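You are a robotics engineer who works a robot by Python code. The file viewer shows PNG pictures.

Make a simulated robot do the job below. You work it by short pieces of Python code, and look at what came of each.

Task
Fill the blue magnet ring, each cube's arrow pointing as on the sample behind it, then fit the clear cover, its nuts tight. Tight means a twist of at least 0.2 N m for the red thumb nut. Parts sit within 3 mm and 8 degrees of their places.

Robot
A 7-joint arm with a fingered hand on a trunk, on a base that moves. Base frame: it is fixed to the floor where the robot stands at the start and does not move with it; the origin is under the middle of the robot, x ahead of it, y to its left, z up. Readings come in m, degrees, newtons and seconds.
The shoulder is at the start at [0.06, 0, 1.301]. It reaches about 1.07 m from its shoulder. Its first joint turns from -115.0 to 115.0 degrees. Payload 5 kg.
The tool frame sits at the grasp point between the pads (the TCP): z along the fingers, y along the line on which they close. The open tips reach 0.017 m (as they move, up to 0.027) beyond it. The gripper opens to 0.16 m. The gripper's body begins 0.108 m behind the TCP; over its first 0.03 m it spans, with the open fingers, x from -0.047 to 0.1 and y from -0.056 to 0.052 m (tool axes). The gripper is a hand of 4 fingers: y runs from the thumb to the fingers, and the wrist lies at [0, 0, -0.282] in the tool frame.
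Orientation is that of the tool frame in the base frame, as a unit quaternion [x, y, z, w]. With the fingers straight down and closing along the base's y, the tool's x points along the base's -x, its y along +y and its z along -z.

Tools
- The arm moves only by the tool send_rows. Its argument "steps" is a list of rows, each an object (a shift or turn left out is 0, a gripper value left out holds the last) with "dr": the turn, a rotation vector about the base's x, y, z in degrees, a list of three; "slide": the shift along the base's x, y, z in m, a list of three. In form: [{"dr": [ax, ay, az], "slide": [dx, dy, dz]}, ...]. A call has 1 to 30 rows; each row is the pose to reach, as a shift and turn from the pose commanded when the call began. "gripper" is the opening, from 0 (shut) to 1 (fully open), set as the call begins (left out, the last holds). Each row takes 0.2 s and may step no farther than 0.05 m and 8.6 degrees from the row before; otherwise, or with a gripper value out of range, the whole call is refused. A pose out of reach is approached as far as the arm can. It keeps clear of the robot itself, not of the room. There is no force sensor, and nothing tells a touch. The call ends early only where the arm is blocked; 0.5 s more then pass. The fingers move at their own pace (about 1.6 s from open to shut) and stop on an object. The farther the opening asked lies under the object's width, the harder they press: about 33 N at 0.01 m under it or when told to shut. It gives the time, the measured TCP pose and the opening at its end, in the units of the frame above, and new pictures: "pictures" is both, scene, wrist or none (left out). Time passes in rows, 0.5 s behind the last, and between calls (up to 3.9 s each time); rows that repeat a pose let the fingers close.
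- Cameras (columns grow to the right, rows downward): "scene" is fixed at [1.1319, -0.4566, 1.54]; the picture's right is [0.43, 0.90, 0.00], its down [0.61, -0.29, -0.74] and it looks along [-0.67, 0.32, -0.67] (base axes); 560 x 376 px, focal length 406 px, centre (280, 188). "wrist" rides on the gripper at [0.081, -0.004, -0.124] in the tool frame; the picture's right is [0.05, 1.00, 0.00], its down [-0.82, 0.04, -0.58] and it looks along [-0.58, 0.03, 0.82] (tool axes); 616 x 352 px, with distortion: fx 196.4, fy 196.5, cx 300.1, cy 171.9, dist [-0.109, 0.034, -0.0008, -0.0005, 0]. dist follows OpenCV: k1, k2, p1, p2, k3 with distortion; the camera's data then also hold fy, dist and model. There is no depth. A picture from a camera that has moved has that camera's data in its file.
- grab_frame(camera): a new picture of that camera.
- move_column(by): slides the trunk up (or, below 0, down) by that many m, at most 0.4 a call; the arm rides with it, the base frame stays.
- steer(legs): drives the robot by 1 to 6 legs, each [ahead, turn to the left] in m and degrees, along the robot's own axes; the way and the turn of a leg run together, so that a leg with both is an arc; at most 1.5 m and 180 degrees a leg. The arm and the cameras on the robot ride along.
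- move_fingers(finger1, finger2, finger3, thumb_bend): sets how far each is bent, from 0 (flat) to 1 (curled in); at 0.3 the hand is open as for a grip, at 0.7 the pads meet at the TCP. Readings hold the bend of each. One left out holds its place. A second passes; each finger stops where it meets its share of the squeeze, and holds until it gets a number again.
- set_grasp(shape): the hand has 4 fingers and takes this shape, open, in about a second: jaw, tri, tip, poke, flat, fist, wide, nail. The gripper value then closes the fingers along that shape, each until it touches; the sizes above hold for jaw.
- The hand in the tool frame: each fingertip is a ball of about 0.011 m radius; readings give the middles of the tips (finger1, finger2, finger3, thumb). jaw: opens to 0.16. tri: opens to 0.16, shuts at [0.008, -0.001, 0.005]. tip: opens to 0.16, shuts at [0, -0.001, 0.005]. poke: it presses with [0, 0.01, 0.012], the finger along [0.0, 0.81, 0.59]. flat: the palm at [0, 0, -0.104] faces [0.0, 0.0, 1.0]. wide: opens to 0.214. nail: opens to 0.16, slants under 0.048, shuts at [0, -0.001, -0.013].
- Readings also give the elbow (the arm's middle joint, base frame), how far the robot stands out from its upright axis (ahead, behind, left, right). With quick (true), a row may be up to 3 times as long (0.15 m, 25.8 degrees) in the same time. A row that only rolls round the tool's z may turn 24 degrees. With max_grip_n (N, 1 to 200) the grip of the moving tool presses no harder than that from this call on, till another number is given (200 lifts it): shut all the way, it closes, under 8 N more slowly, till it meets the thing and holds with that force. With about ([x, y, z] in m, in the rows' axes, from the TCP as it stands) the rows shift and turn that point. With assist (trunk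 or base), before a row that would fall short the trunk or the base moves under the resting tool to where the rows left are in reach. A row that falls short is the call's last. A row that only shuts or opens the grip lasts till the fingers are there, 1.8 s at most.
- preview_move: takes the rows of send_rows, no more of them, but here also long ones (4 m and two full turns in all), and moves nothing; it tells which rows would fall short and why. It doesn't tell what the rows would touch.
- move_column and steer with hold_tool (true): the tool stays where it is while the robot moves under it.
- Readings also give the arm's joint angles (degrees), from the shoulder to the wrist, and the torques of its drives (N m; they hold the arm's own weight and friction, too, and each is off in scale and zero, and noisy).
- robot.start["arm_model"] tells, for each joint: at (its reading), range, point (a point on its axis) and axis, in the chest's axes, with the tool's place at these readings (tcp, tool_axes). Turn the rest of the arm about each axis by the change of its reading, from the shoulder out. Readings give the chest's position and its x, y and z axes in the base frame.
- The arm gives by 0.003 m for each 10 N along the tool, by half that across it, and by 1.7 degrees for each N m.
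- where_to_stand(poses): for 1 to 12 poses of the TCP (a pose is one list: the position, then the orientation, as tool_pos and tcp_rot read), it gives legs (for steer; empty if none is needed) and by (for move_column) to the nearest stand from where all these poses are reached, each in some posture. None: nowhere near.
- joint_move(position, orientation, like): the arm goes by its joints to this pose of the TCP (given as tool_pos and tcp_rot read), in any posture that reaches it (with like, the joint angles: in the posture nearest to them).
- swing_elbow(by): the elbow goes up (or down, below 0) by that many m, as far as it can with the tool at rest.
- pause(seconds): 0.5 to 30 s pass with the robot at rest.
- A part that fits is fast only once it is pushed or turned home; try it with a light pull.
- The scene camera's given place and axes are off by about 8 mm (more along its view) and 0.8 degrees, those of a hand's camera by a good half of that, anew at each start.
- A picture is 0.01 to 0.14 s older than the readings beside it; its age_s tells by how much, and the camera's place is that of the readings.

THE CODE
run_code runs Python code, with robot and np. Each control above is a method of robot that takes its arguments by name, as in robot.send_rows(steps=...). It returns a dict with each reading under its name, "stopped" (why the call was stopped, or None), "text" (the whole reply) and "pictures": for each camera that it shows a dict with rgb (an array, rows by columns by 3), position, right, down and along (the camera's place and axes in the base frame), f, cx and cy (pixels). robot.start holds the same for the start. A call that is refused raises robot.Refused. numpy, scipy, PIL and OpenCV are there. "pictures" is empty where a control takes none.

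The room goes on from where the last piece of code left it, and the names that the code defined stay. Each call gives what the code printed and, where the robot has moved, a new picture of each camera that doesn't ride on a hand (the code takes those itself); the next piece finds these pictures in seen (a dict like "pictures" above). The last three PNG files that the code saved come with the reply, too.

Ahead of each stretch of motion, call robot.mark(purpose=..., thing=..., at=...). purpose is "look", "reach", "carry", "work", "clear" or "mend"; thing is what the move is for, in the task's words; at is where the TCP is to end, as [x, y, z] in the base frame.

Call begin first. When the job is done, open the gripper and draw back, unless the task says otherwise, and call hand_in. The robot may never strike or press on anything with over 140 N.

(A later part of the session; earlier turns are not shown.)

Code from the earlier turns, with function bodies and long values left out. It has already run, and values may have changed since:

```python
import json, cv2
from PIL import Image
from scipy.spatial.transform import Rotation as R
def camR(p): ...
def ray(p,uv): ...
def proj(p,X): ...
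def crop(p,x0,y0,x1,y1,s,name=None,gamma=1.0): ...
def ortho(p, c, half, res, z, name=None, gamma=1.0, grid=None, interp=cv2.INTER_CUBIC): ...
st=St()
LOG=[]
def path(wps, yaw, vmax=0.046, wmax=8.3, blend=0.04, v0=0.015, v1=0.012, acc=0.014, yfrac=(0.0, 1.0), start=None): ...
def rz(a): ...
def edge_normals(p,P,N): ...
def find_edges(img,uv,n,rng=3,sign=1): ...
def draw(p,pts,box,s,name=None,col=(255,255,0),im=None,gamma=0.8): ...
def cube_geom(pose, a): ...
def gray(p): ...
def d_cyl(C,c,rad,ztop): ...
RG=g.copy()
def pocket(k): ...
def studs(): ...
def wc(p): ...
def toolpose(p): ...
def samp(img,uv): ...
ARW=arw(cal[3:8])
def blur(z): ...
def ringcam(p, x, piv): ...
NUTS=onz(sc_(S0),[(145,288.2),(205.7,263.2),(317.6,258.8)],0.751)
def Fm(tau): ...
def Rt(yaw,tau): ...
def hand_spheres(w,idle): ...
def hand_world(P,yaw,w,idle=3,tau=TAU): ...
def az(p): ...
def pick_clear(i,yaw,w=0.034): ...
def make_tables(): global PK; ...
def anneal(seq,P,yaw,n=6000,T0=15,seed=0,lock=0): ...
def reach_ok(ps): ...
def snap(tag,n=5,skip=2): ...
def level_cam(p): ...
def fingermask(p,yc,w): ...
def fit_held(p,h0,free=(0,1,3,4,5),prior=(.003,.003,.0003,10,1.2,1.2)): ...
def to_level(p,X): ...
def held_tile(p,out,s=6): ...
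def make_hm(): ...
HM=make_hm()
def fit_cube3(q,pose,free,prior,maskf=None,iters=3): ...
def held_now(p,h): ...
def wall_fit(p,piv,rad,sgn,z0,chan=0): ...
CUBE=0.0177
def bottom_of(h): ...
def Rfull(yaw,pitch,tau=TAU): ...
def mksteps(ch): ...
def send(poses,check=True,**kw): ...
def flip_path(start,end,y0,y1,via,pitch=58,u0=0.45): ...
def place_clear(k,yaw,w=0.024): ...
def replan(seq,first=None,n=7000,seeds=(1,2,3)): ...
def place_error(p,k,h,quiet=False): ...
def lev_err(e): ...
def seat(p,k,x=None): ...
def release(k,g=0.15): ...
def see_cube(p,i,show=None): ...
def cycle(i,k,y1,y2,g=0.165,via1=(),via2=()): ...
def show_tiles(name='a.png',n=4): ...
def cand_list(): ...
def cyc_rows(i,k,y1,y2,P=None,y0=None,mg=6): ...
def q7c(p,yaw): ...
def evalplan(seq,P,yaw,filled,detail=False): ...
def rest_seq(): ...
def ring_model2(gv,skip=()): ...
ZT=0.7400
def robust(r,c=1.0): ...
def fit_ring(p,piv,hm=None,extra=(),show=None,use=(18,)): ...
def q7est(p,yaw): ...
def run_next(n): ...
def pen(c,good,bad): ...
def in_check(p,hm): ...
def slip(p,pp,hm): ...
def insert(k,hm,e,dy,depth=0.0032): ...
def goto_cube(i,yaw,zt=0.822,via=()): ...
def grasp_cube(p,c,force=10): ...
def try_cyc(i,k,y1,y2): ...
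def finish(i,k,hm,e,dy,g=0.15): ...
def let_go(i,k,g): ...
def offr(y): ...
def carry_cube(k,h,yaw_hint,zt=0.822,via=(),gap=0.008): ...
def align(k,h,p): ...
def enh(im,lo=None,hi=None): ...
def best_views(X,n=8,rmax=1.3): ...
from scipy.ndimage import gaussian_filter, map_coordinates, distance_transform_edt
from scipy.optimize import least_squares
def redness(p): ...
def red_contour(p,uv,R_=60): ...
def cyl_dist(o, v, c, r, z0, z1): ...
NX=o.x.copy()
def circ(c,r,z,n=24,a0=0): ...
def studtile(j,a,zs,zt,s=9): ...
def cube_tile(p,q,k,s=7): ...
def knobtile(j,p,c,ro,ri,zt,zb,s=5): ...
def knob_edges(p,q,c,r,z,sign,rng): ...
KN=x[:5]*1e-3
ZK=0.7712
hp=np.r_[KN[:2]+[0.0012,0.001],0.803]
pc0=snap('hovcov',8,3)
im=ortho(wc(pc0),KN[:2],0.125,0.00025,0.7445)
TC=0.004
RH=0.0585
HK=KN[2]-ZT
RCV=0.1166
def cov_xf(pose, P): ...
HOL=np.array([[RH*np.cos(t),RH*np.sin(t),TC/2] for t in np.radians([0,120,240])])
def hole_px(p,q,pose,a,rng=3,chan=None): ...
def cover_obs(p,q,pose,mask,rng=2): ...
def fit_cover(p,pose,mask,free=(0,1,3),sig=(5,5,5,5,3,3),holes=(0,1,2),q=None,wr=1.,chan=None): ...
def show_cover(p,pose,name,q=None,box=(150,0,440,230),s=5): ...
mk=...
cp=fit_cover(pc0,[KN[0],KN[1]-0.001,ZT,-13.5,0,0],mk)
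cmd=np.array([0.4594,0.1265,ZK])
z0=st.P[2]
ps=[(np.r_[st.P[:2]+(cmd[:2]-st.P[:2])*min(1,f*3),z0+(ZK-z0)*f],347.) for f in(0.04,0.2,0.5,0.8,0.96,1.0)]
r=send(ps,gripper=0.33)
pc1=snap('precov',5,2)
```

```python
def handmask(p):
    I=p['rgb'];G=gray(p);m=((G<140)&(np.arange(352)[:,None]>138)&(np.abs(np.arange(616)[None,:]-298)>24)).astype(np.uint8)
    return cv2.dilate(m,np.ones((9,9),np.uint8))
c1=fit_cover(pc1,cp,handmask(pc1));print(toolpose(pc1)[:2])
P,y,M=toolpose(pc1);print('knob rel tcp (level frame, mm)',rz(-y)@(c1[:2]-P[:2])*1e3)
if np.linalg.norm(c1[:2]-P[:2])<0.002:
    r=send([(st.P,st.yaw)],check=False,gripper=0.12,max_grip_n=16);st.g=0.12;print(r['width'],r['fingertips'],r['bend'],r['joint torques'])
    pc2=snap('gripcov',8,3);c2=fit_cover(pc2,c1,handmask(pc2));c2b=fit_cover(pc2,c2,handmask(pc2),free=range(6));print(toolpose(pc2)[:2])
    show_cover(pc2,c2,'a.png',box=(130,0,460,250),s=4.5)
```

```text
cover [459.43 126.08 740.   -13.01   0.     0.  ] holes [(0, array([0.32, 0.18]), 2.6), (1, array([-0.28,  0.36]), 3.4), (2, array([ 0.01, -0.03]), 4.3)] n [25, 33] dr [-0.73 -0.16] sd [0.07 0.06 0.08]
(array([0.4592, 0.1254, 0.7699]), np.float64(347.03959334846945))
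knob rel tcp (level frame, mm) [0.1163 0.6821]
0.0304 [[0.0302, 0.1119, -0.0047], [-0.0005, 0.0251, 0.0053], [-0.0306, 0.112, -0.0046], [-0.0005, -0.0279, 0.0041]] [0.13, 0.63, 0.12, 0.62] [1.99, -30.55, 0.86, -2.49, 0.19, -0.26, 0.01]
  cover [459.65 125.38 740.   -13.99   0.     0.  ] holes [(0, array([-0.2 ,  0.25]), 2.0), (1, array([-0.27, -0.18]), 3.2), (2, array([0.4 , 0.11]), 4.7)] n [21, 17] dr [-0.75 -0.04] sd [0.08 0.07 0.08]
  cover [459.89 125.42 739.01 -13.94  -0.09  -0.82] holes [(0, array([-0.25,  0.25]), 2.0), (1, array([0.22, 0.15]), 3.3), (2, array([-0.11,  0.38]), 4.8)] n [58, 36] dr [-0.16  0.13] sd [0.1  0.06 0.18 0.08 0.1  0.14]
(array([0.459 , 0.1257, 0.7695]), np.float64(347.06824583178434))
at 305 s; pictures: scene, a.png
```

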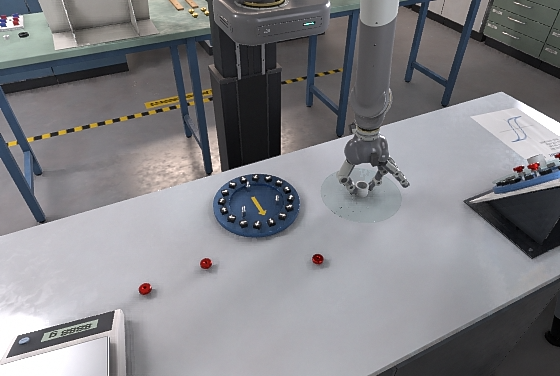

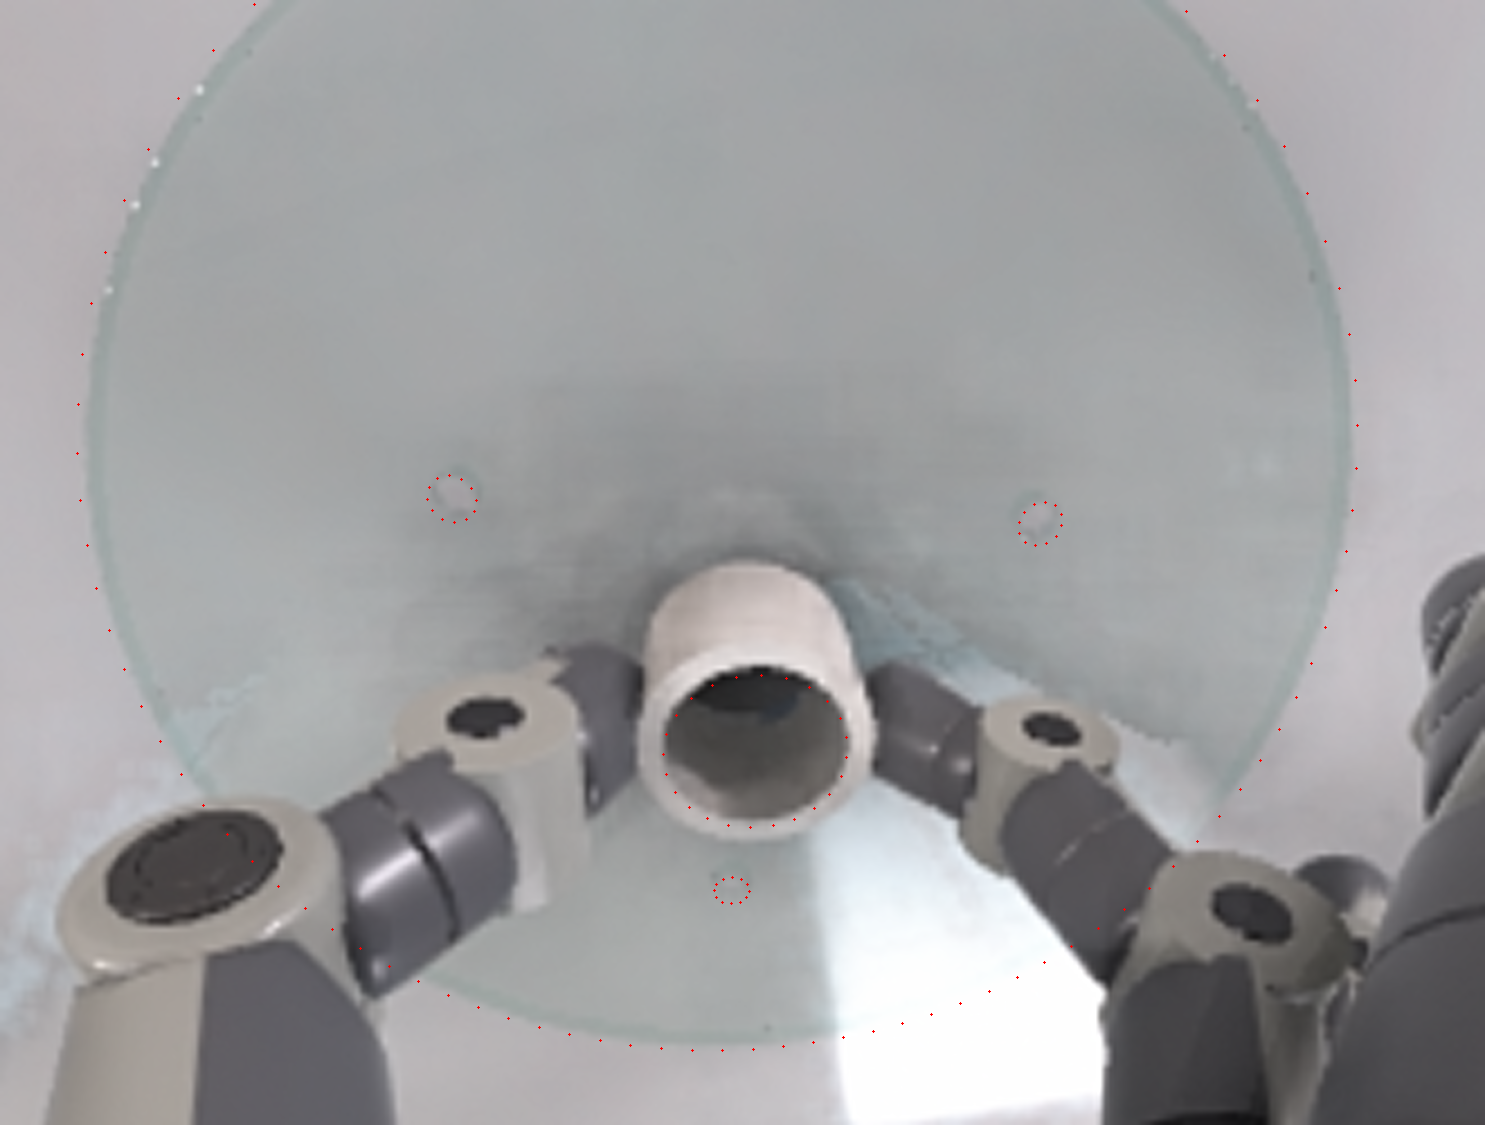

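```python
RCV=0.1162
def in_hand(p,pose):
    P,y,M=toolpose(p);L=M@Fm(p['tau']).T;Mc=R.from_rotvec([pose[4],pose[5],0],degrees=True).as_matrix()@R.from_euler('z',pose[3],degrees=True).as_matrix()
    return L.T@(np.array(pose[:3])-P),L.T@Mc
def from_hand(p,h):
    P,y,M=toolpose(p);L=M@Fm(p['tau']).T;Mc=L@h[1];yaw=np.degrees(np.arctan2(Mc[1,0]-Mc[0,1],Mc[0,0]+Mc[1,1]))
    rv=R.from_matrix(Mc@R.from_euler('z',-yaw,degrees=True).as_matrix()).as_rotvec(degrees=True);return np.r_[P+L@h[0],yaw,rv[:2]]
c2c=fit_cover(pc2,c2b,handmask(pc2),free=range(6),sig=(5,5,2,5,.4,.4));hc=in_hand(pc2,c2c);print(hc[0]*1e3,R.from_matrix(hc[1]).as_euler('zyx',degrees=True))
yrel=R.from_matrix(hc[1]).as_euler('zyx',degrees=True)[0];yaw=RG[3]+300-yrel
ZST=0.7822;ZSH=0.7652
hp=np.r_[RG[:2]-rz(yaw)@hc[0][:2],ZST+0.009-hc[0][2]]-offr(yaw);print(yaw,hp)
robot.mark(purpose='carry',thing='clear cover onto the studs of the blue magnet ring',at=[float(hp[0]),float(hp[1]),float(ZSH-hc[0][2])])
ps=path([np.r_[st.P[:2],0.842],np.r_[hp[:2],0.842],hp],yaw,vmax=0.036,blend=0.035,yfrac=(0.12,0.88),v0=0.006,v1=0.004,acc=0.006)
r=send(ps);print(len(ps),r['time'],r['joint angles'],r['width'],r['joint torques']);pc3=snap('hovring',10,4)
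crop(pc3,130,0,460,250,4.5,'a.png',gamma=0.8)
```

```text
cover [459.9  125.41 738.98 -13.96  -0.07  -0.76] holes [(0, array([-0.27,  0.31]), 2.0), (1, array([0.16, 0.14]), 3.2), (2, array([-0.06,  0.39]), 4.8)] n [62, 36] dr [0.18 0.14] sd [0.1  0.06 0.18 0.08 0.1  0.13]
[  0.9397   0.0557 -30.5176] [-1.0259 -0.7058  0.3265]
302.03998951736844 [ 0.3738 -0.1631  0.8231]
16 308.5 [31.4, 50.4, 1.5, 132.4, -20.6, -5.6, -39.1] 0.0295 [0.71, -27.28, 0.37, -1.01, 0.3, -0.31, 0.12]
at 309 s; pictures: scene, a.png
```

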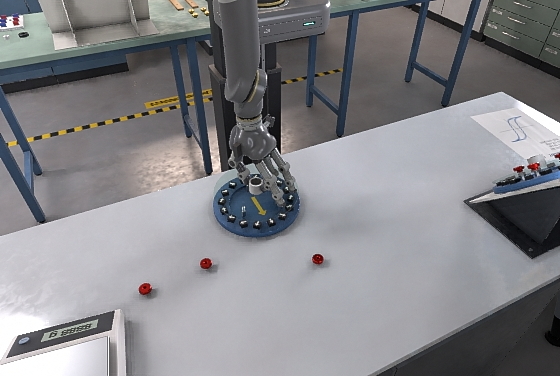

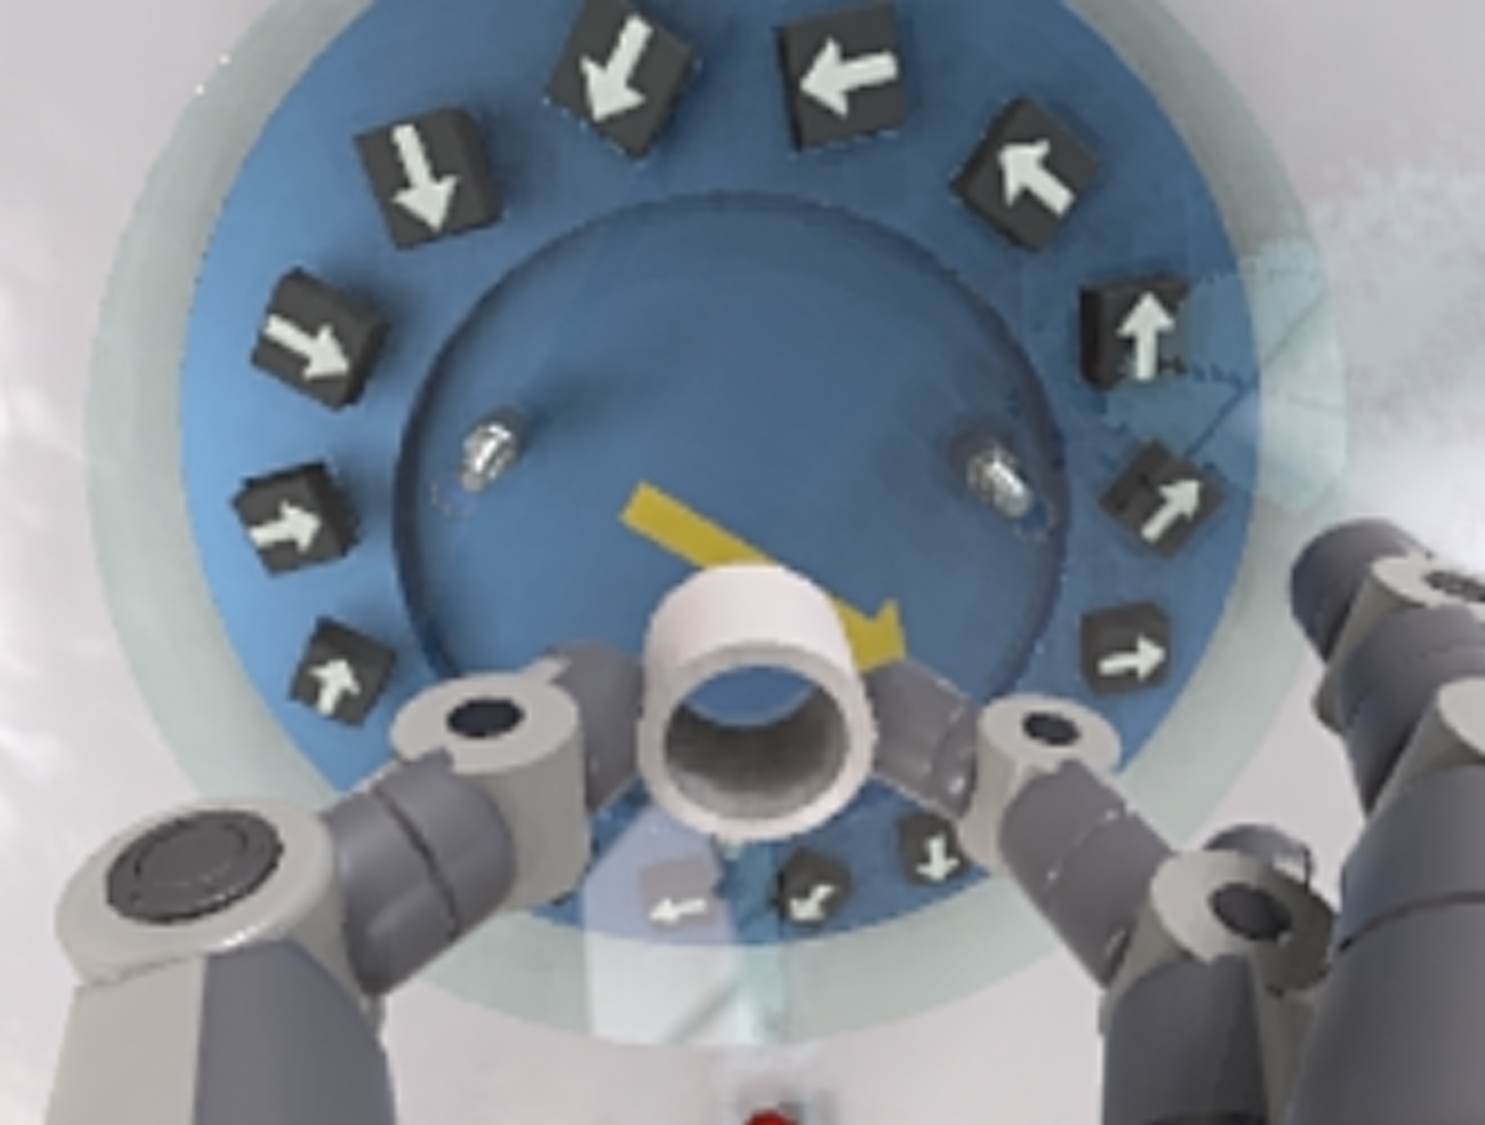

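```python
from scipy.ndimage import center_of_mass
def poly_centroid(V):
    x,y=V[:,0],V[:,1];c=x*np.roll(y,-1)-np.roll(x,-1)*y;A=c.sum()/2;return np.array([((x+np.roll(x,-1))*c).sum(),((y+np.roll(y,-1))*c).sum()])/(6*A),abs(A)
print(ARW)
def arrow_obs(p,q,mask):
    G=p['rgb'][...,0];out=[]
    for k in range(16):
        V,A=cube_geom(np.r_[pocket(k),RG[2]+0.001,RG[3]+45*k],CUBE)
        cz=(V-q['position'])@camR(q)
        if cz[:,2].min()<0.03 or (np.hypot(cz[:,0],cz[:,1])/cz[:,2]).max()>1.5: continue
        uv=proj(q,V[:4])
        if uv.min()<2 or uv[:,0].max()>613 or uv[:,1].max()>349 or samp(mask*1.,uv).max()>0: continue
        m=np.zeros(G.shape,np.uint8);cv2.fillConvexPoly(m,np.round(uv).astype(np.int32),1);m=cv2.dilate(m,np.ones((3,3),np.uint8))>0
        lo,hi=np.percentile(G[m],25),np.percentile(G[m],94)
        if hi-lo<70: continue
        W=np.clip((G-lo)/(hi-lo),0,1)*m;n,lab=cv2.connectedComponents((W>0.6).astype(np.uint8));j=np.argmax(np.bincount(lab.ravel())[1:])+1
        W*=cv2.dilate((lab==j).astype(np.uint8),np.ones((3,3),np.uint8));W[W<0.3]=0;c=center_of_mass(W);out.append((k,A,np.array([c[1],c[0]]),W.sum()))
    return out
def fit_ring2(p,mask,show=None,piv=None):
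    piv=np.r_[RG[:2],RG[2]] if piv is None else piv;x=np.array([.7,.5,.2,0,0,0.]);x0=x.copy();sg=np.array([3,3,1.,.4,.2,.2]);q=wc(p);I=p['rgb']
    t=np.radians(np.arange(0,360,4.));N=np.c_[np.cos(t),np.sin(t),0*t];P0=np.c_[RG[:2]+N[:,:2]*RG[6],np.full(len(t),RG[2])]
    for it in range(3):
        qq=ringcam(p,x,piv);AO=arrow_obs(p,qq,mask)
        cz=(P0-qq['position'])@camR(qq);front=(cz[:,2]>0.03)&(np.hypot(cz[:,0],cz[:,1])<1.6*cz[:,2])
        uv,n=edge_normals(qq,P0,N);uv[~front]=-50;e,w=find_edges(I[...,0],uv,n,[3,2,1.3][it],1);v=P0-qq['position']
        ok=(w>8)&(samp(mask*1.,e)<.01)&(np.sum(v*N,1)/np.linalg.norm(v,axis=1)>0.02)&(samp(I[...,2],e-2.5*n)>1.22*samp(I[...,0],e-2.5*n))
        def f(y):
            qq=ringcam(p,y,piv);ra=np.concatenate([poly_centroid(proj(qq,A))[0]-c for k,A,c,a in AO])
            return np.r_[robust(ra/0.55),robust(np.sum((proj(qq,P0[ok])-e[ok])*n[ok],1)/0.4)*0.6,(y-x0)/sg]
        o=least_squares(f,x);x=o.x
    qq=ringcam(p,x,piv)
    print('  ring',np.round(x,2),'sd',np.round(np.sqrt(np.diag(np.linalg.inv(o.jac.T@o.jac))),2),'arrows',len(AO),'rms %.2f'%(np.std(o.fun[:2*len(AO)])*.55),'rim',ok.sum())
    return x,qq
def stud_hole_tiles(p,qq,pose,name=None,s=12):
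    ims=[]
    for a,S_ in enumerate(studs()):
        uv=proj(qq,np.r_[S_,0.78])[0];u,v=int(uv[0]),int(uv[1]);box=(u-22,v-22,u+22,v+22)
        im=draw(p,proj(qq,np.r_[circ(S_,0.0024,ZST,12),circ(S_,0.0055,ZSH,12)]),box,s,col=(255,0,0),gamma=0.8)
        hs=cov_xf(pose,HOL);b=np.argmin(np.linalg.norm(hs[:,:2]-S_,axis=1))
        im=draw(p,proj(qq,cov_xf(pose,np.r_[HOL[b]*[1,1,0]+circ((0,0),0.004,TC,16)])),box,s,im=im,col=(255,255,0))
        im=draw(p,proj(qq,cov_xf(pose,np.r_[HOL[b]*[1,1,0]+circ((0,0),0.004,0,16)])),box,s,im=im,col=(0,255,0));ims.append(im)
    im=np.hstack(ims)
    if name: Image.fromarray(im).save(name)
    return im
def ring_frame(pose,x,piv):
    M=R.from_rotvec([x[4],x[5],x[3]],degrees=True).as_matrix();c=M.T@(np.array(pose[:3])-piv-x[:3]*1e-3)+piv
    return np.r_[c,pose[3]-x[3],pose[4]-x[4],pose[5]-x[5]]
print(RG)
MKC=handmask(pc2)|cv2.dilate(HM.astype(np.uint8),np.ones((3,3),np.uint8))*(np.arange(616)[None,:]>400)
m=np.zeros_like(MKC);cv2.circle(m,(298,160),36,1,-1);MKR=MKC|m
g3=from_hand(pc3,hc);print(g3)
c3=fit_cover(pc3,g3,MKC,free=range(6),sig=(.5,.5,.5,.2,1,1),holes=())
piv0=np.r_[RG[:2],RG[2]];x3,q3=fit_ring2(pc3,MKR);cr=ring_frame(c3,x3,piv0);print('cover in ring frame',(cr[:3]-[RG[0],RG[1],ZST])*1e3,(cr[3]-RG[3])%120,cr[4:])
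stud_hole_tiles(pc3,q3,cr,'a.png')
```

```text
[[-0.4648 -0.104 ]
 [ 0.0462 -0.104 ]
 [ 0.0462 -0.3323]
 [ 0.4536  0.    ]
 [ 0.0462  0.3323]
 [ 0.0462  0.104 ]
 [-0.4648  0.104 ]]
[ 0.3717 -0.1646  0.7549  1.0141  0.0952  0.019   0.12    0.0762]
[  0.3721  -0.1644   0.7919 -58.9457  -0.9498  -0.2767]
  cover [ 371.81 -164.05  791.45  -58.94   -0.92    0.13] holes [] n [61, 39] dr [-0.12  0.18] sd [0.15 0.18 0.32 0.2  0.11 0.1 ]
  ring [ 0.6   0.02  1.08  0.16 -0.06  0.04] sd [0.14 0.14 0.17 0.11 0.13 0.14] arrows 8 rms 0.21 rim 55
cover in ring frame [-0.5674  0.4888  8.1651] 59.883736372856774 [-0.8671  0.0903]
at 309 s; pictures: a.png
```

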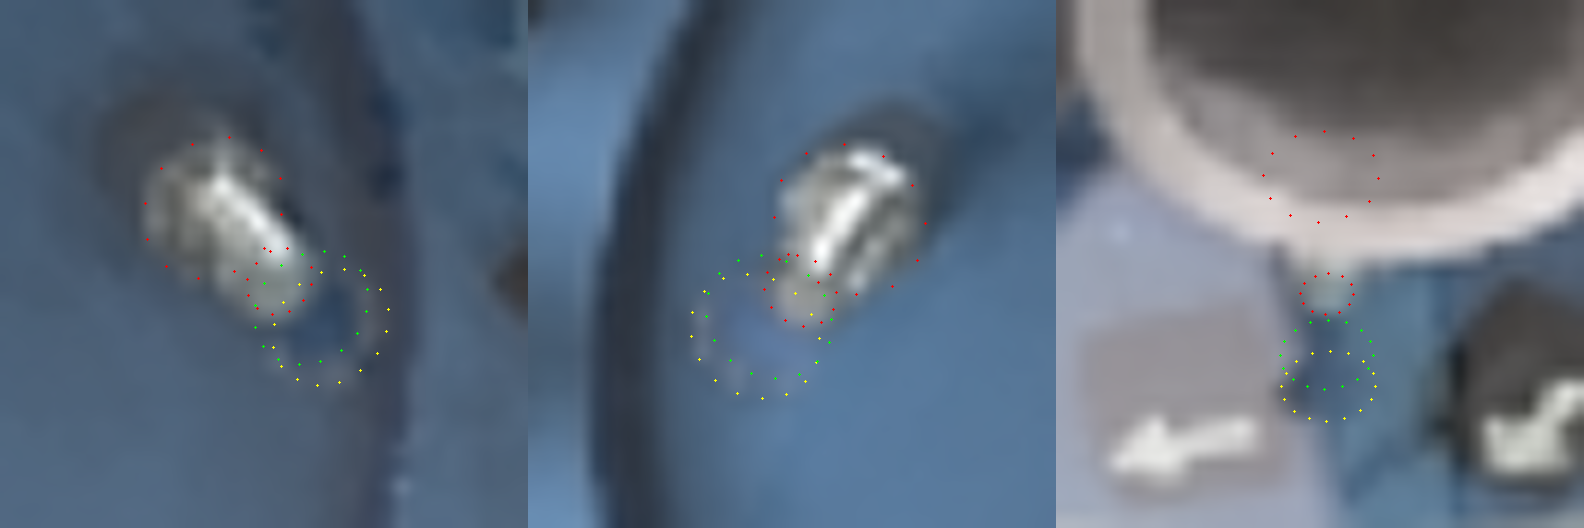

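```python
t1=st.P+[0.0006,-0.0005,-0.0066];yy=st.yaw+0.1
r=send([(np.r_[t1[:2],st.P[2]-0.003],yy),(t1+[0,0,0.0008],yy),(t1,yy)]);print(r['joint torques'])
def cover_state(p):
    g=from_hand(p,hc);c=fit_cover(p,g,MKC,free=range(6),sig=(.5,.5,.5,.2,1,1),holes=());x,q=fit_ring2(p,MKR);cr=ring_frame(c,x,piv0)
    print('cover in ring frame',np.round((cr[:3]-[RG[0],RG[1],ZST])*1e3,2),round((cr[3]-RG[3])%120-60,2),cr[4:],'| in hand',np.round(in_hand(p,c)[0]*1e3,2));return cr,q
pc4=snap('mouthring',10,4);cr,q=cover_state(pc4);stud_hole_tiles(pc4,q,cr,'a.png')
ims=[]
for S_ in studs():
    u,v=proj(q,np.r_[S_,0.78])[0].astype(int);ims.append(crop(pc4,u-22,v-22,u+22,v+22,12,gamma=0.8))
Image.fromarray(np.hstack(ims)).save('b.png')
```

```text
[1.25, -26.92, 0.28, -1.11, 0.12, -0.27, 0.1]
  cover [ 373.27 -164.01  784.82  -59.07   -0.59   -0.08] holes [] n [60, 39] dr [-0.13  0.18] sd [0.15 0.18 0.33 0.2  0.11 0.1 ]
  ring [ 0.92  0.35  0.73  0.06 -0.1   0.04] sd [0.14 0.14 0.16 0.11 0.13 0.13] arrows 9 rms 0.24 rim 54
cover in ring frame [0.58 0.19 1.89] -0.15 [-0.4884 -0.1225] | in hand [  0.53   0.03 -30.97]
at 309 s; pictures: scene, a.png, b.png
```

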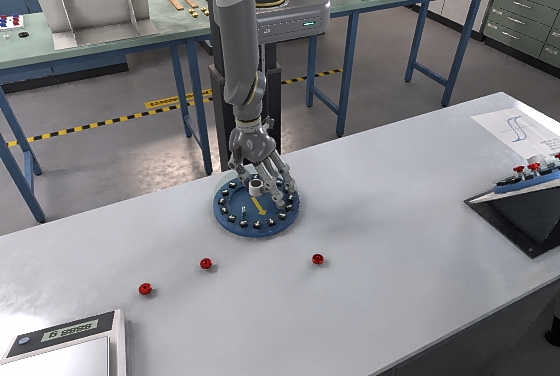

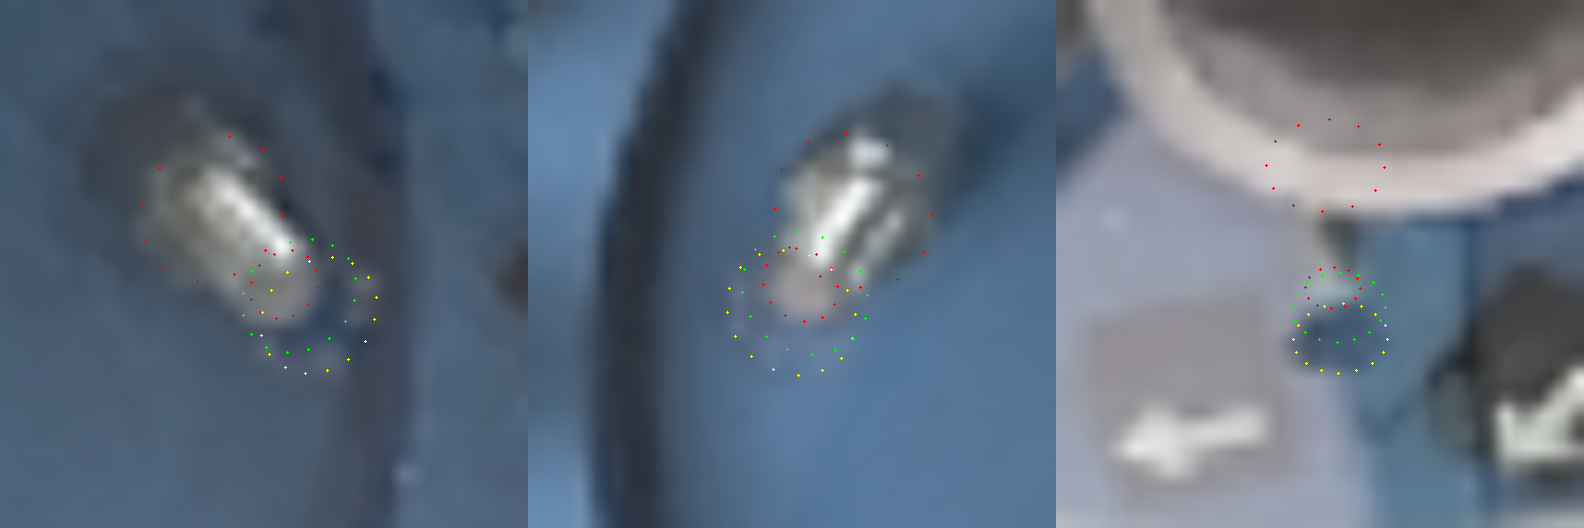

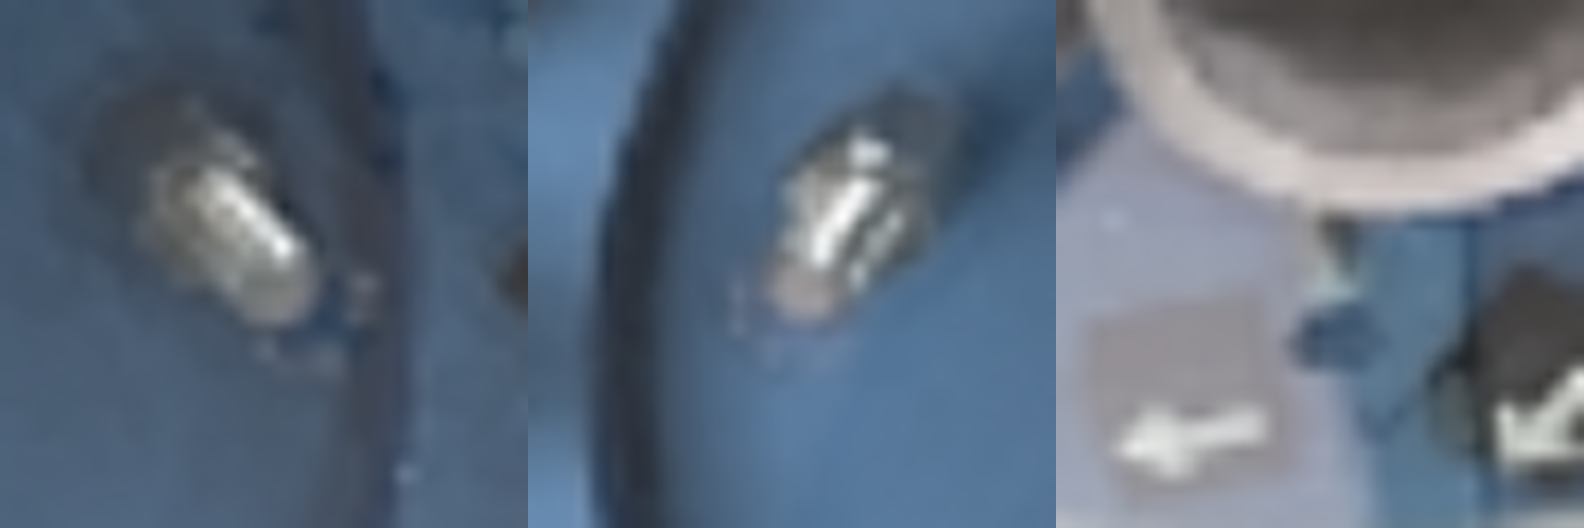

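```python
t1=st.P+[-0.0004,-0.0002,0];yy=st.yaw+0.1
r=send([(t1+[0,0,-0.0012],yy),(t1+[0,0,-0.003],yy),(t1+[0,0,-0.005],yy),(t1+[0,0,-0.0065],yy)]);print(r['joint torques'],r['width'],r['tool_pos'],st.P)
pc5=snap('inring',10,4);cr,q=cover_state(pc5);stud_hole_tiles(pc5,q,cr,'a.png')
```

```text
[1.86, -27.41, 0.39, -1.27, 0.09, -0.2, 0.03] 0.0295 [0.3731, -0.1643, 0.8091] [ 0.374  -0.1638  0.81  ]
  cover [ 372.86 -164.78  778.08  -59.06   -0.56   -0.15] holes [] n [59, 39] dr [-0.13  0.18] sd [0.15 0.18 0.33 0.2  0.11 0.1 ]
  ring [ 1.12  0.33  0.85  0.05 -0.07  0.06] sd [0.14 0.14 0.15 0.1  0.13 0.13] arrows 9 rms 0.29 rim 54
cover in ring frame [-0.03 -0.54 -4.96] -0.12 [-0.494  -0.2093] | in hand [  0.5    0.06 -30.96]
at 311 s; pictures: scene, a.png
```

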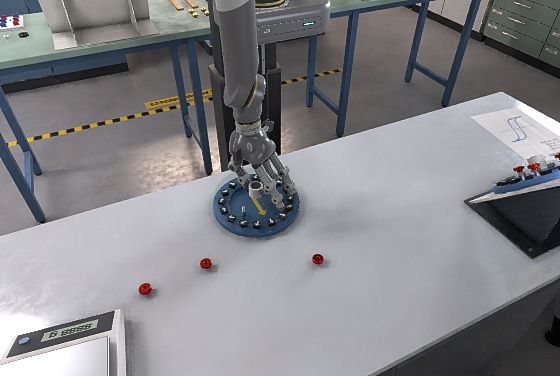

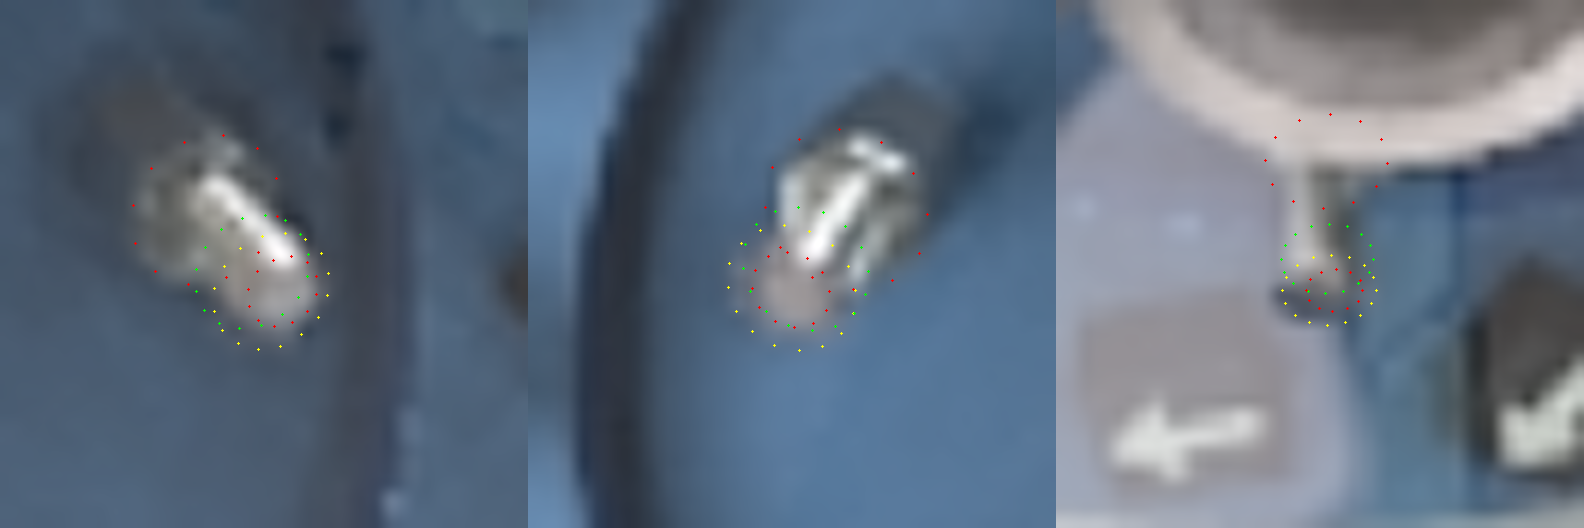

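```python
t1=st.P+[0.0001,0.0003,0];yy=st.yaw
r=send([(t1+[0,0,-d],yy) for d in(0.002,0.0055,0.009,0.0115,0.0128)]);print(r['joint torques'],r['width'],r['tool_pos'],st.P)
pc6=snap('onring',10,4);cr,q=cover_state(pc6);stud_hole_tiles(pc6,q,cr,'a.png')
```

```text
[0.25, -27.86, 0.71, -1.31, 0.2, -0.45, 0.08] 0.0295 [0.3746, -0.1625, 0.7961] [ 0.3741 -0.1635  0.7972]
  cover [ 373.69 -164.77  766.01  -58.92   -0.32   -0.01] holes [] n [57, 39] dr [-0.05  0.15] sd [0.15 0.18 0.33 0.2  0.11 0.1 ]
  ring [ 1.06 -0.28  0.92  0.15 -0.03  0.04] sd [0.14 0.15 0.15 0.11 0.13 0.12] arrows 7 rms 0.29 rim 48
cover in ring frame [  0.88   0.1  -17.1 ] -0.08 [-0.2818 -0.05  ] | in hand [  0.39  -0.07 -30.96]
at 312 s; pictures: scene, a.png
```

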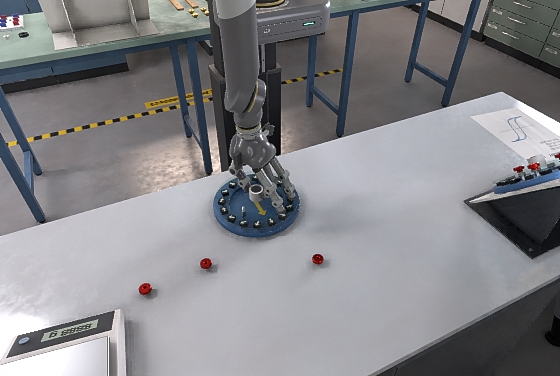

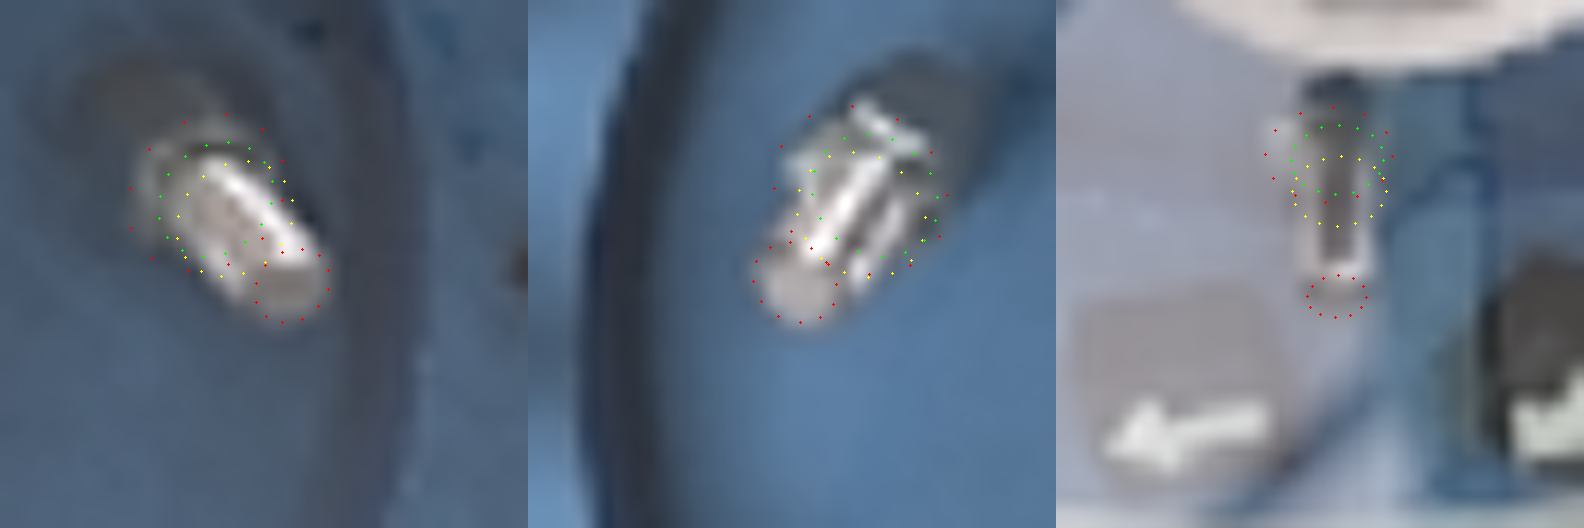

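```python
for p in LOG[-18:]:
    r=p['read'];print(p['tag'].ljust(10),r['time'],r['width'],r['bend'],r['fingertips'][0],r['fingertips'][1],r['fingertips'][3],r['joint torques'][6])
```

```text
in9        285.4 0.0142 [0.26, 0.68, 0.27, 0.66] [0.0302, 0.0948, 0.0049] [0.0001, 0.0168, 0.0062] [-0.0003, -0.0201, 0.0041] 0.01
rel9       286.7 0.0241 [0.26, 0.66, 0.27, 0.63] [0.0302, 0.0948, 0.0049] [0.0004, 0.0203, 0.0061] [0.0007, -0.0237, 0.0031] 0.07
hov12      289.5 0.0241 [0.02, 0.65, 0.02, 0.64] [0.0301, 0.1225, -0.0133] [0.0, 0.0213, 0.0062] [0.0003, -0.0237, 0.0042] 0.03
pre        290.6 0.0292 [0.02, 0.63, 0.02, 0.63] [0.0301, 0.1225, -0.0133] [0.0004, 0.0237, 0.0061] [-0.0003, -0.0265, 0.0044] 0.07
grip       292.1 0.0153 [0.13, 0.67, 0.14, 0.66] [0.0305, 0.1108, -0.0033] [-0.0008, 0.0163, 0.0059] [-0.0004, -0.0186, 0.004] -0.02
hovp10     294.9 0.0146 [0.26, 0.67, 0.27, 0.66] [0.0301, 0.0962, 0.0055] [0.0006, 0.0156, 0.0057] [-0.0004, -0.0186, 0.004] 0.11
mouth10    295.8 0.0146 [0.26, 0.67, 0.27, 0.66] [0.0301, 0.0962, 0.0055] [0.0006, 0.0156, 0.0057] [-0.0004, -0.0186, 0.004] 0.06
mouth10    296.4 0.0146 [0.26, 0.67, 0.27, 0.66] [0.0301, 0.0962, 0.0055] [0.0006, 0.0156, 0.0057] [-0.0004, -0.0186, 0.004] 0.01
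mouth10    297.1 0.0146 [0.26, 0.67, 0.27, 0.66] [0.0301, 0.0962, 0.0055] [0.0006, 0.0156, 0.0057] [-0.0004, -0.0186, 0.004] 0.04
in10       297.9 0.0146 [0.26, 0.67, 0.27, 0.66] [0.0301, 0.0962, 0.0055] [-0.0002, 0.0169, 0.0055] [-0.0004, -0.0186, 0.004] 0.04
rel10      299.0 0.023 [0.26, 0.65, 0.27, 0.64] [0.0301, 0.0962, 0.0055] [0.0, 0.0197, 0.0062] [-0.0005, -0.0218, 0.0033] 0.05
hovcov     302.0 0.0222 [0.01, 0.64, 0.02, 0.64] [0.0297, 0.1252, -0.0149] [-0.0002, 0.0226, 0.006] [-0.0005, -0.0243, 0.0038] 0.03
precov     303.6 0.0515 [0.01, 0.57, 0.02, 0.57] [0.0297, 0.1252, -0.0149] [-0.0009, 0.0371, 0.007] [-0.0003, -0.0382, 0.004] 0.09
gripcov    304.9 0.0304 [0.13, 0.63, 0.12, 0.62] [0.0302, 0.1119, -0.0047] [-0.0005, 0.0251, 0.0053] [-0.0005, -0.0279, 0.0041] 0.01
hovring    308.5 0.0295 [0.27, 0.63, 0.23, 0.62] [0.0305, 0.0955, 0.0043] [-0.0005, 0.0251, 0.0053] [-0.0005, -0.0279, 0.0041] 0.12
mouthring  309.4 0.0295 [0.27, 0.63, 0.23, 0.62] [0.0305, 0.0955, 0.0043] [-0.0005, 0.0251, 0.0053] [-0.0005, -0.0279, 0.0041] 0.1
inring     310.5 0.0295 [0.27, 0.63, 0.23, 0.62] [0.0305, 0.0955, 0.0043] [-0.0005, 0.0251, 0.0053] [-0.0005, -0.0279, 0.0041] 0.03
onring     311.9 0.0295 [0.27, 0.63, 0.23, 0.62] [0.0305, 0.0955, 0.0043] [-0.0005, 0.0251, 0.0053] [-0.0005, -0.0279, 0.0041] 0.08
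at 312 s; pictures: none, as the robot has not moved
```

```python
robot.mark(purpose='clear',thing='clear cover',at=[float(v) for v in st.P+[0,0,0.045]])
r=send([(st.P,st.yaw)],check=False,gripper=0.285);st.g=0.285;print(r['width'],r['joint torques'])
pc7=snap('relcov',10,4);g=from_hand(pc7,hc);mk7=handmask(pc7)|MKC
c7=fit_cover(pc7,g,mk7,free=range(6),sig=(1,1,1.5,.2,1,1),holes=());x,q=fit_ring2(pc7,MKR|mk7);cr=ring_frame(c7,x,piv0);print(np.round((cr[:3]-[RG[0],RG[1],ZST])*1e3,2),cr[3:])
COVP=cr.copy();crop(pc7,100,0,500,260,4,'a.png',gamma=0.8)
```

```text
0.0452 [0.81, -25.96, -0.11, -1.17, 0.17, -0.14, 0.03]
  cover [ 373.72 -164.94  765.92  -58.94   -0.21   -0.22] holes [] n [55, 35] dr [0.03 0.18] sd [0.2  0.24 0.46 0.2  0.12 0.11]
  ring [ 1.07 -0.31  0.95  0.2  -0.08  0.05] sd [0.17 0.17 0.22 0.14 0.15 0.16] arrows 4 rms 0.33 rim 31
[  0.89  -0.05 -17.23] [-59.1387  -0.1334  -0.2623]
at 313 s; pictures: scene, a.png
```

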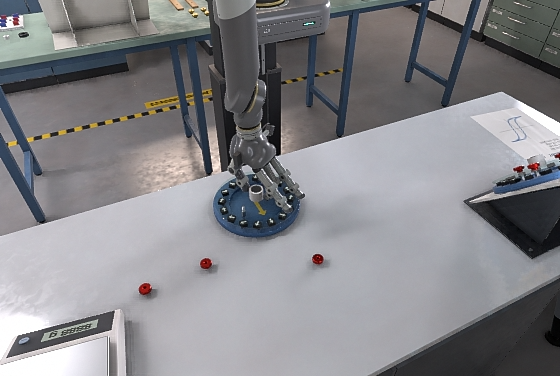

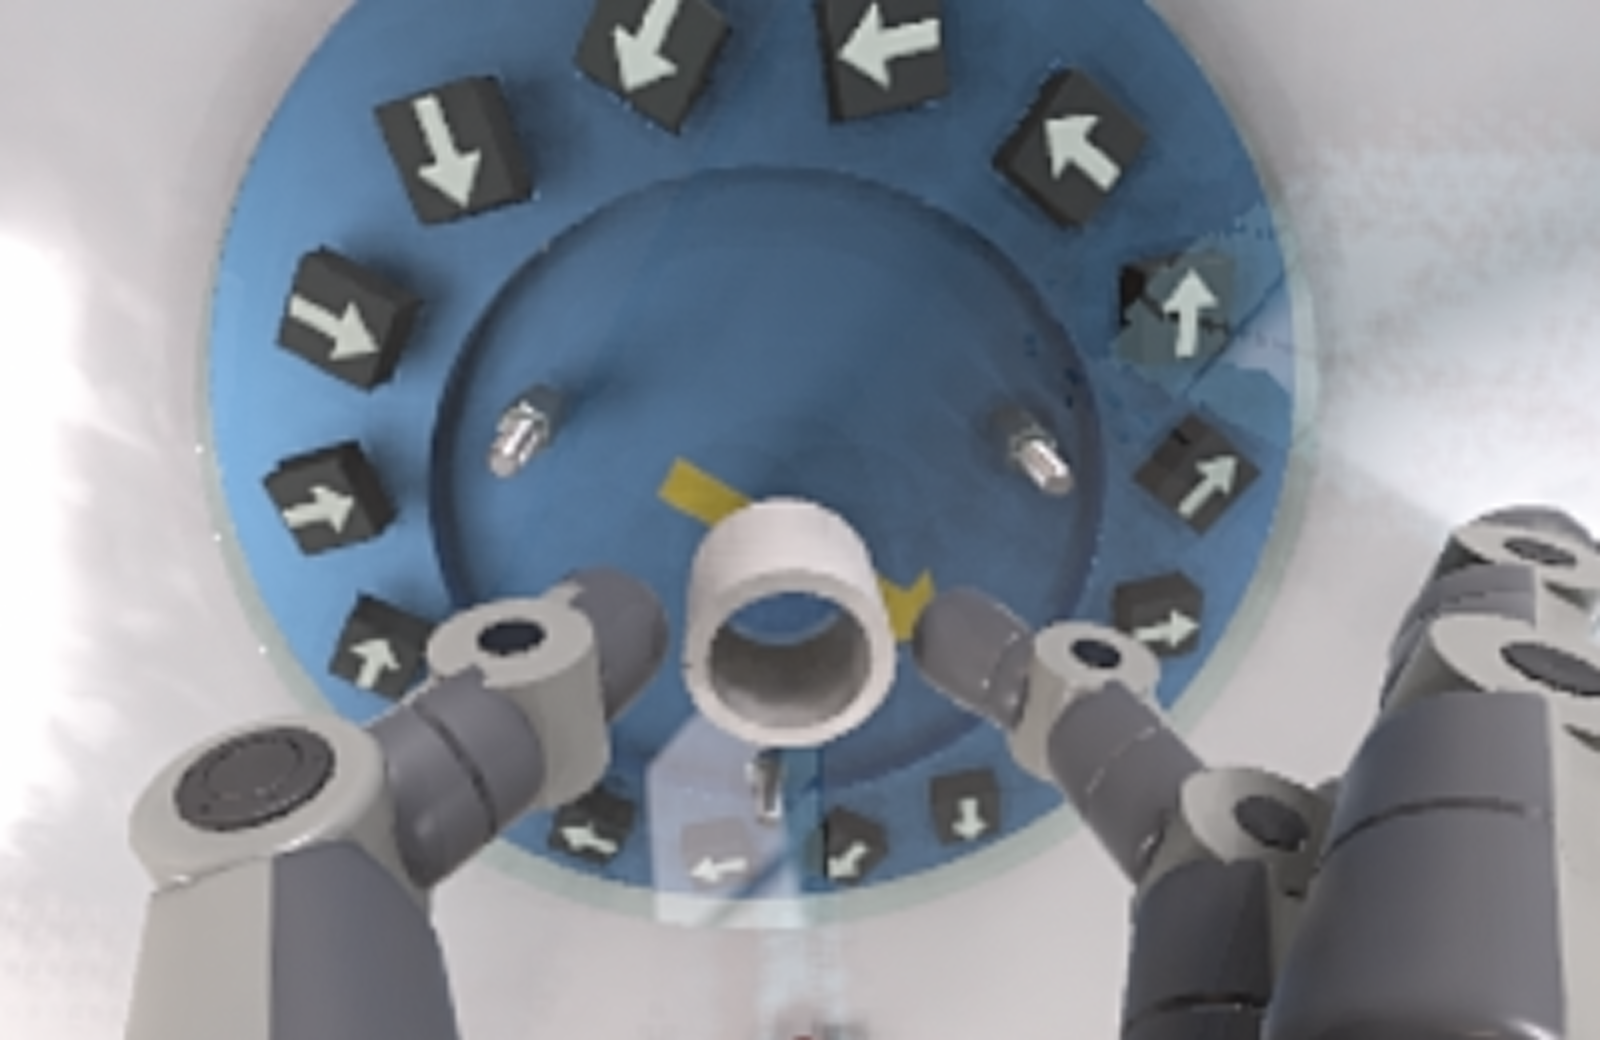

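```python
ZCT=0.7692;ZKT=ZSH+HK;KC=COVP[:2]
def clear(a,psi,z,w,idle,others=True):
    C,r_=hand_world(np.r_[studs()[a],z],psi,w,idle,tau=0)
    dk=(d_cyl(C,KC,0.019,ZKT)-r_).min()
    dn=min((d_cyl(C,studs()[b],0.0137,ZCT+0.015)-r_).min() for b in range(3) if b!=a)
    return dk,dn
beta=lambda a:RG[3]+(60,180,300)[a]+180
for z in (0.801,0.795,0.788):
    for w,idle in((0.024,3),(0.024,1),(0.035,1)):
        d=np.arange(-90,271,1.);c=np.array([clear(2,beta(2)+x,z,w,idle) for x in d]);ok=c.min(1)>0.002
        ed=d[1:][np.diff(ok.astype(int))!=0];print(z,w,idle,ed,ok[0])
```

```text
0.801 0.024 3 [-61. -52. -32.  65. 115. 213. 233. 241.] False
0.801 0.024 1 [-61.  65. 115. 241.] False
0.801 0.035 1 [-60.  58. 121. 239.] False
0.795 0.024 3 [-27.  55. 125. 208.] False
0.795 0.024 1 [-54.  55. 125. 234.] False
0.795 0.035 1 [-54.  53. 126. 234.] False
0.788 0.024 3 [-26.  49. 130. 207.] False
0.788 0.024 1 [-52.  49. 130. 232.] False
0.788 0.035 1 [-52.  48. 131. 231.] False
at 313 s; pictures: none, as the robot has not moved
```

```python
NUTC=[NUTS[a][:2]+NX[4+2*a:6+2*a]*1e-3 for a in range(3)];NR,NT,NB,NC=NX[:4]*1e-3;ZN=0.7592
def nut_pts(p,q,c,zb,mask=None):
    uv=proj(q,np.r_[c,zb+0.011])[0];e=red_contour(p,uv)
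    if e is None: raise RuntimeError('no nut in view')
    if mask is not None: e=e[samp(mask*1.,e)>.99]
    return e
def fit_nut(p,q,c,zb,mask=None,sz=1e-4,sxy=10):
    e=nut_pts(p,q,c,zb,mask);v=ray(q,e);o_=q['position']
    def f(y):
        cc=c+y[:2]*1e-3;z=zb+y[2]*1e-3
        r=np.minimum(cyl_dist(o_,v,cc,NR,z+NB,z+NT),cyl_dist(o_,v,cc,NC,z,z+NB));return np.r_[robust(r/0.4)*0.6,y/[sxy,sxy,sz]]
    o=least_squares(f,np.zeros(3));return np.r_[c+o.x[:2]*1e-3,zb+o.x[2]*1e-3],float(np.std(o.fun[:-3])/0.6*0.4),e
def nut_tile(p,q,n,e=None,s=7,box=(258,108,338,188)):
    im=draw(p,proj(q,np.r_[circ(n[:2],NR,n[2]+NT,36),circ(n[:2],NR,n[2]+NB,36),circ(n[:2],0.003,n[2]+NT,10)]),box,s,col=(255,255,0),gamma=0.7)
    return im if e is None else draw(p,e,box,s,im=im,col=(0,255,255))
def goto_nut(i,yaw,zt=0.838):
    hp=np.r_[NUTC[i]+[0.0008,0.001],ZN+0.022];robot.mark(purpose='reach',thing='red thumb nut',at=[float(hp[0]),float(hp[1]),ZN])
    d=hp[:2]-st.P[:2];d/=np.linalg.norm(d)
    ps=path([np.r_[st.P[:2],zt],np.r_[hp[:2]-d*0.01,zt-0.015],hp],yaw,blend=0.022,yfrac=(0.16,0.92),v0=0.008,v1=0.008,acc=0.011,wmax=8.0);n=len(ps);t0=st.tau
    ps=[(p_,y_,t0*(1-np.clip((j-2)/(n-4),0,1))) for j,(p_,y_) in enumerate(ps)]
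    r=send(ps);print('nut',i,'t',r['time'],'q',r['joint angles'],r['bend']);p=snap('hovn%d'%i,5,3);q=wc(p)
    n,rms,e=fit_nut(p,q,NUTC[i],ZT);print('  seen',n,'off map',np.round((n[:2]-NUTC[i])*1e3,1),'rms %.2f'%rms,len(e),'free z',fit_nut(p,q,NUTC[i],ZT,sz=5)[0][2],'tcp-cmd',np.round((toolpose(p)[0]-st.P)*1e3,1),np.round((np.array(r['tool_pos'])-st.P)*1e3,1))
    Image.fromarray(nut_tile(p,q,n,e)).save('a.png');return p,n
pn,n=goto_nut(1,352.)
```

```text
nut 1 t 316.1 q [52.8, 69.1, 20.3, 87.6, -49.1, 35.4, -100.6] [0.02, 0.59, 0.01, 0.59]
  seen [ 0.5159 -0.3563  0.74  ] off map [-0.   0.2] rms 0.22 92 free z 0.7371495566655593 tcp-cmd [-1.4 -0.1 -2.5] [-0.7  1.7 -1.5]
at 316 s; pictures: scene, a.png
```

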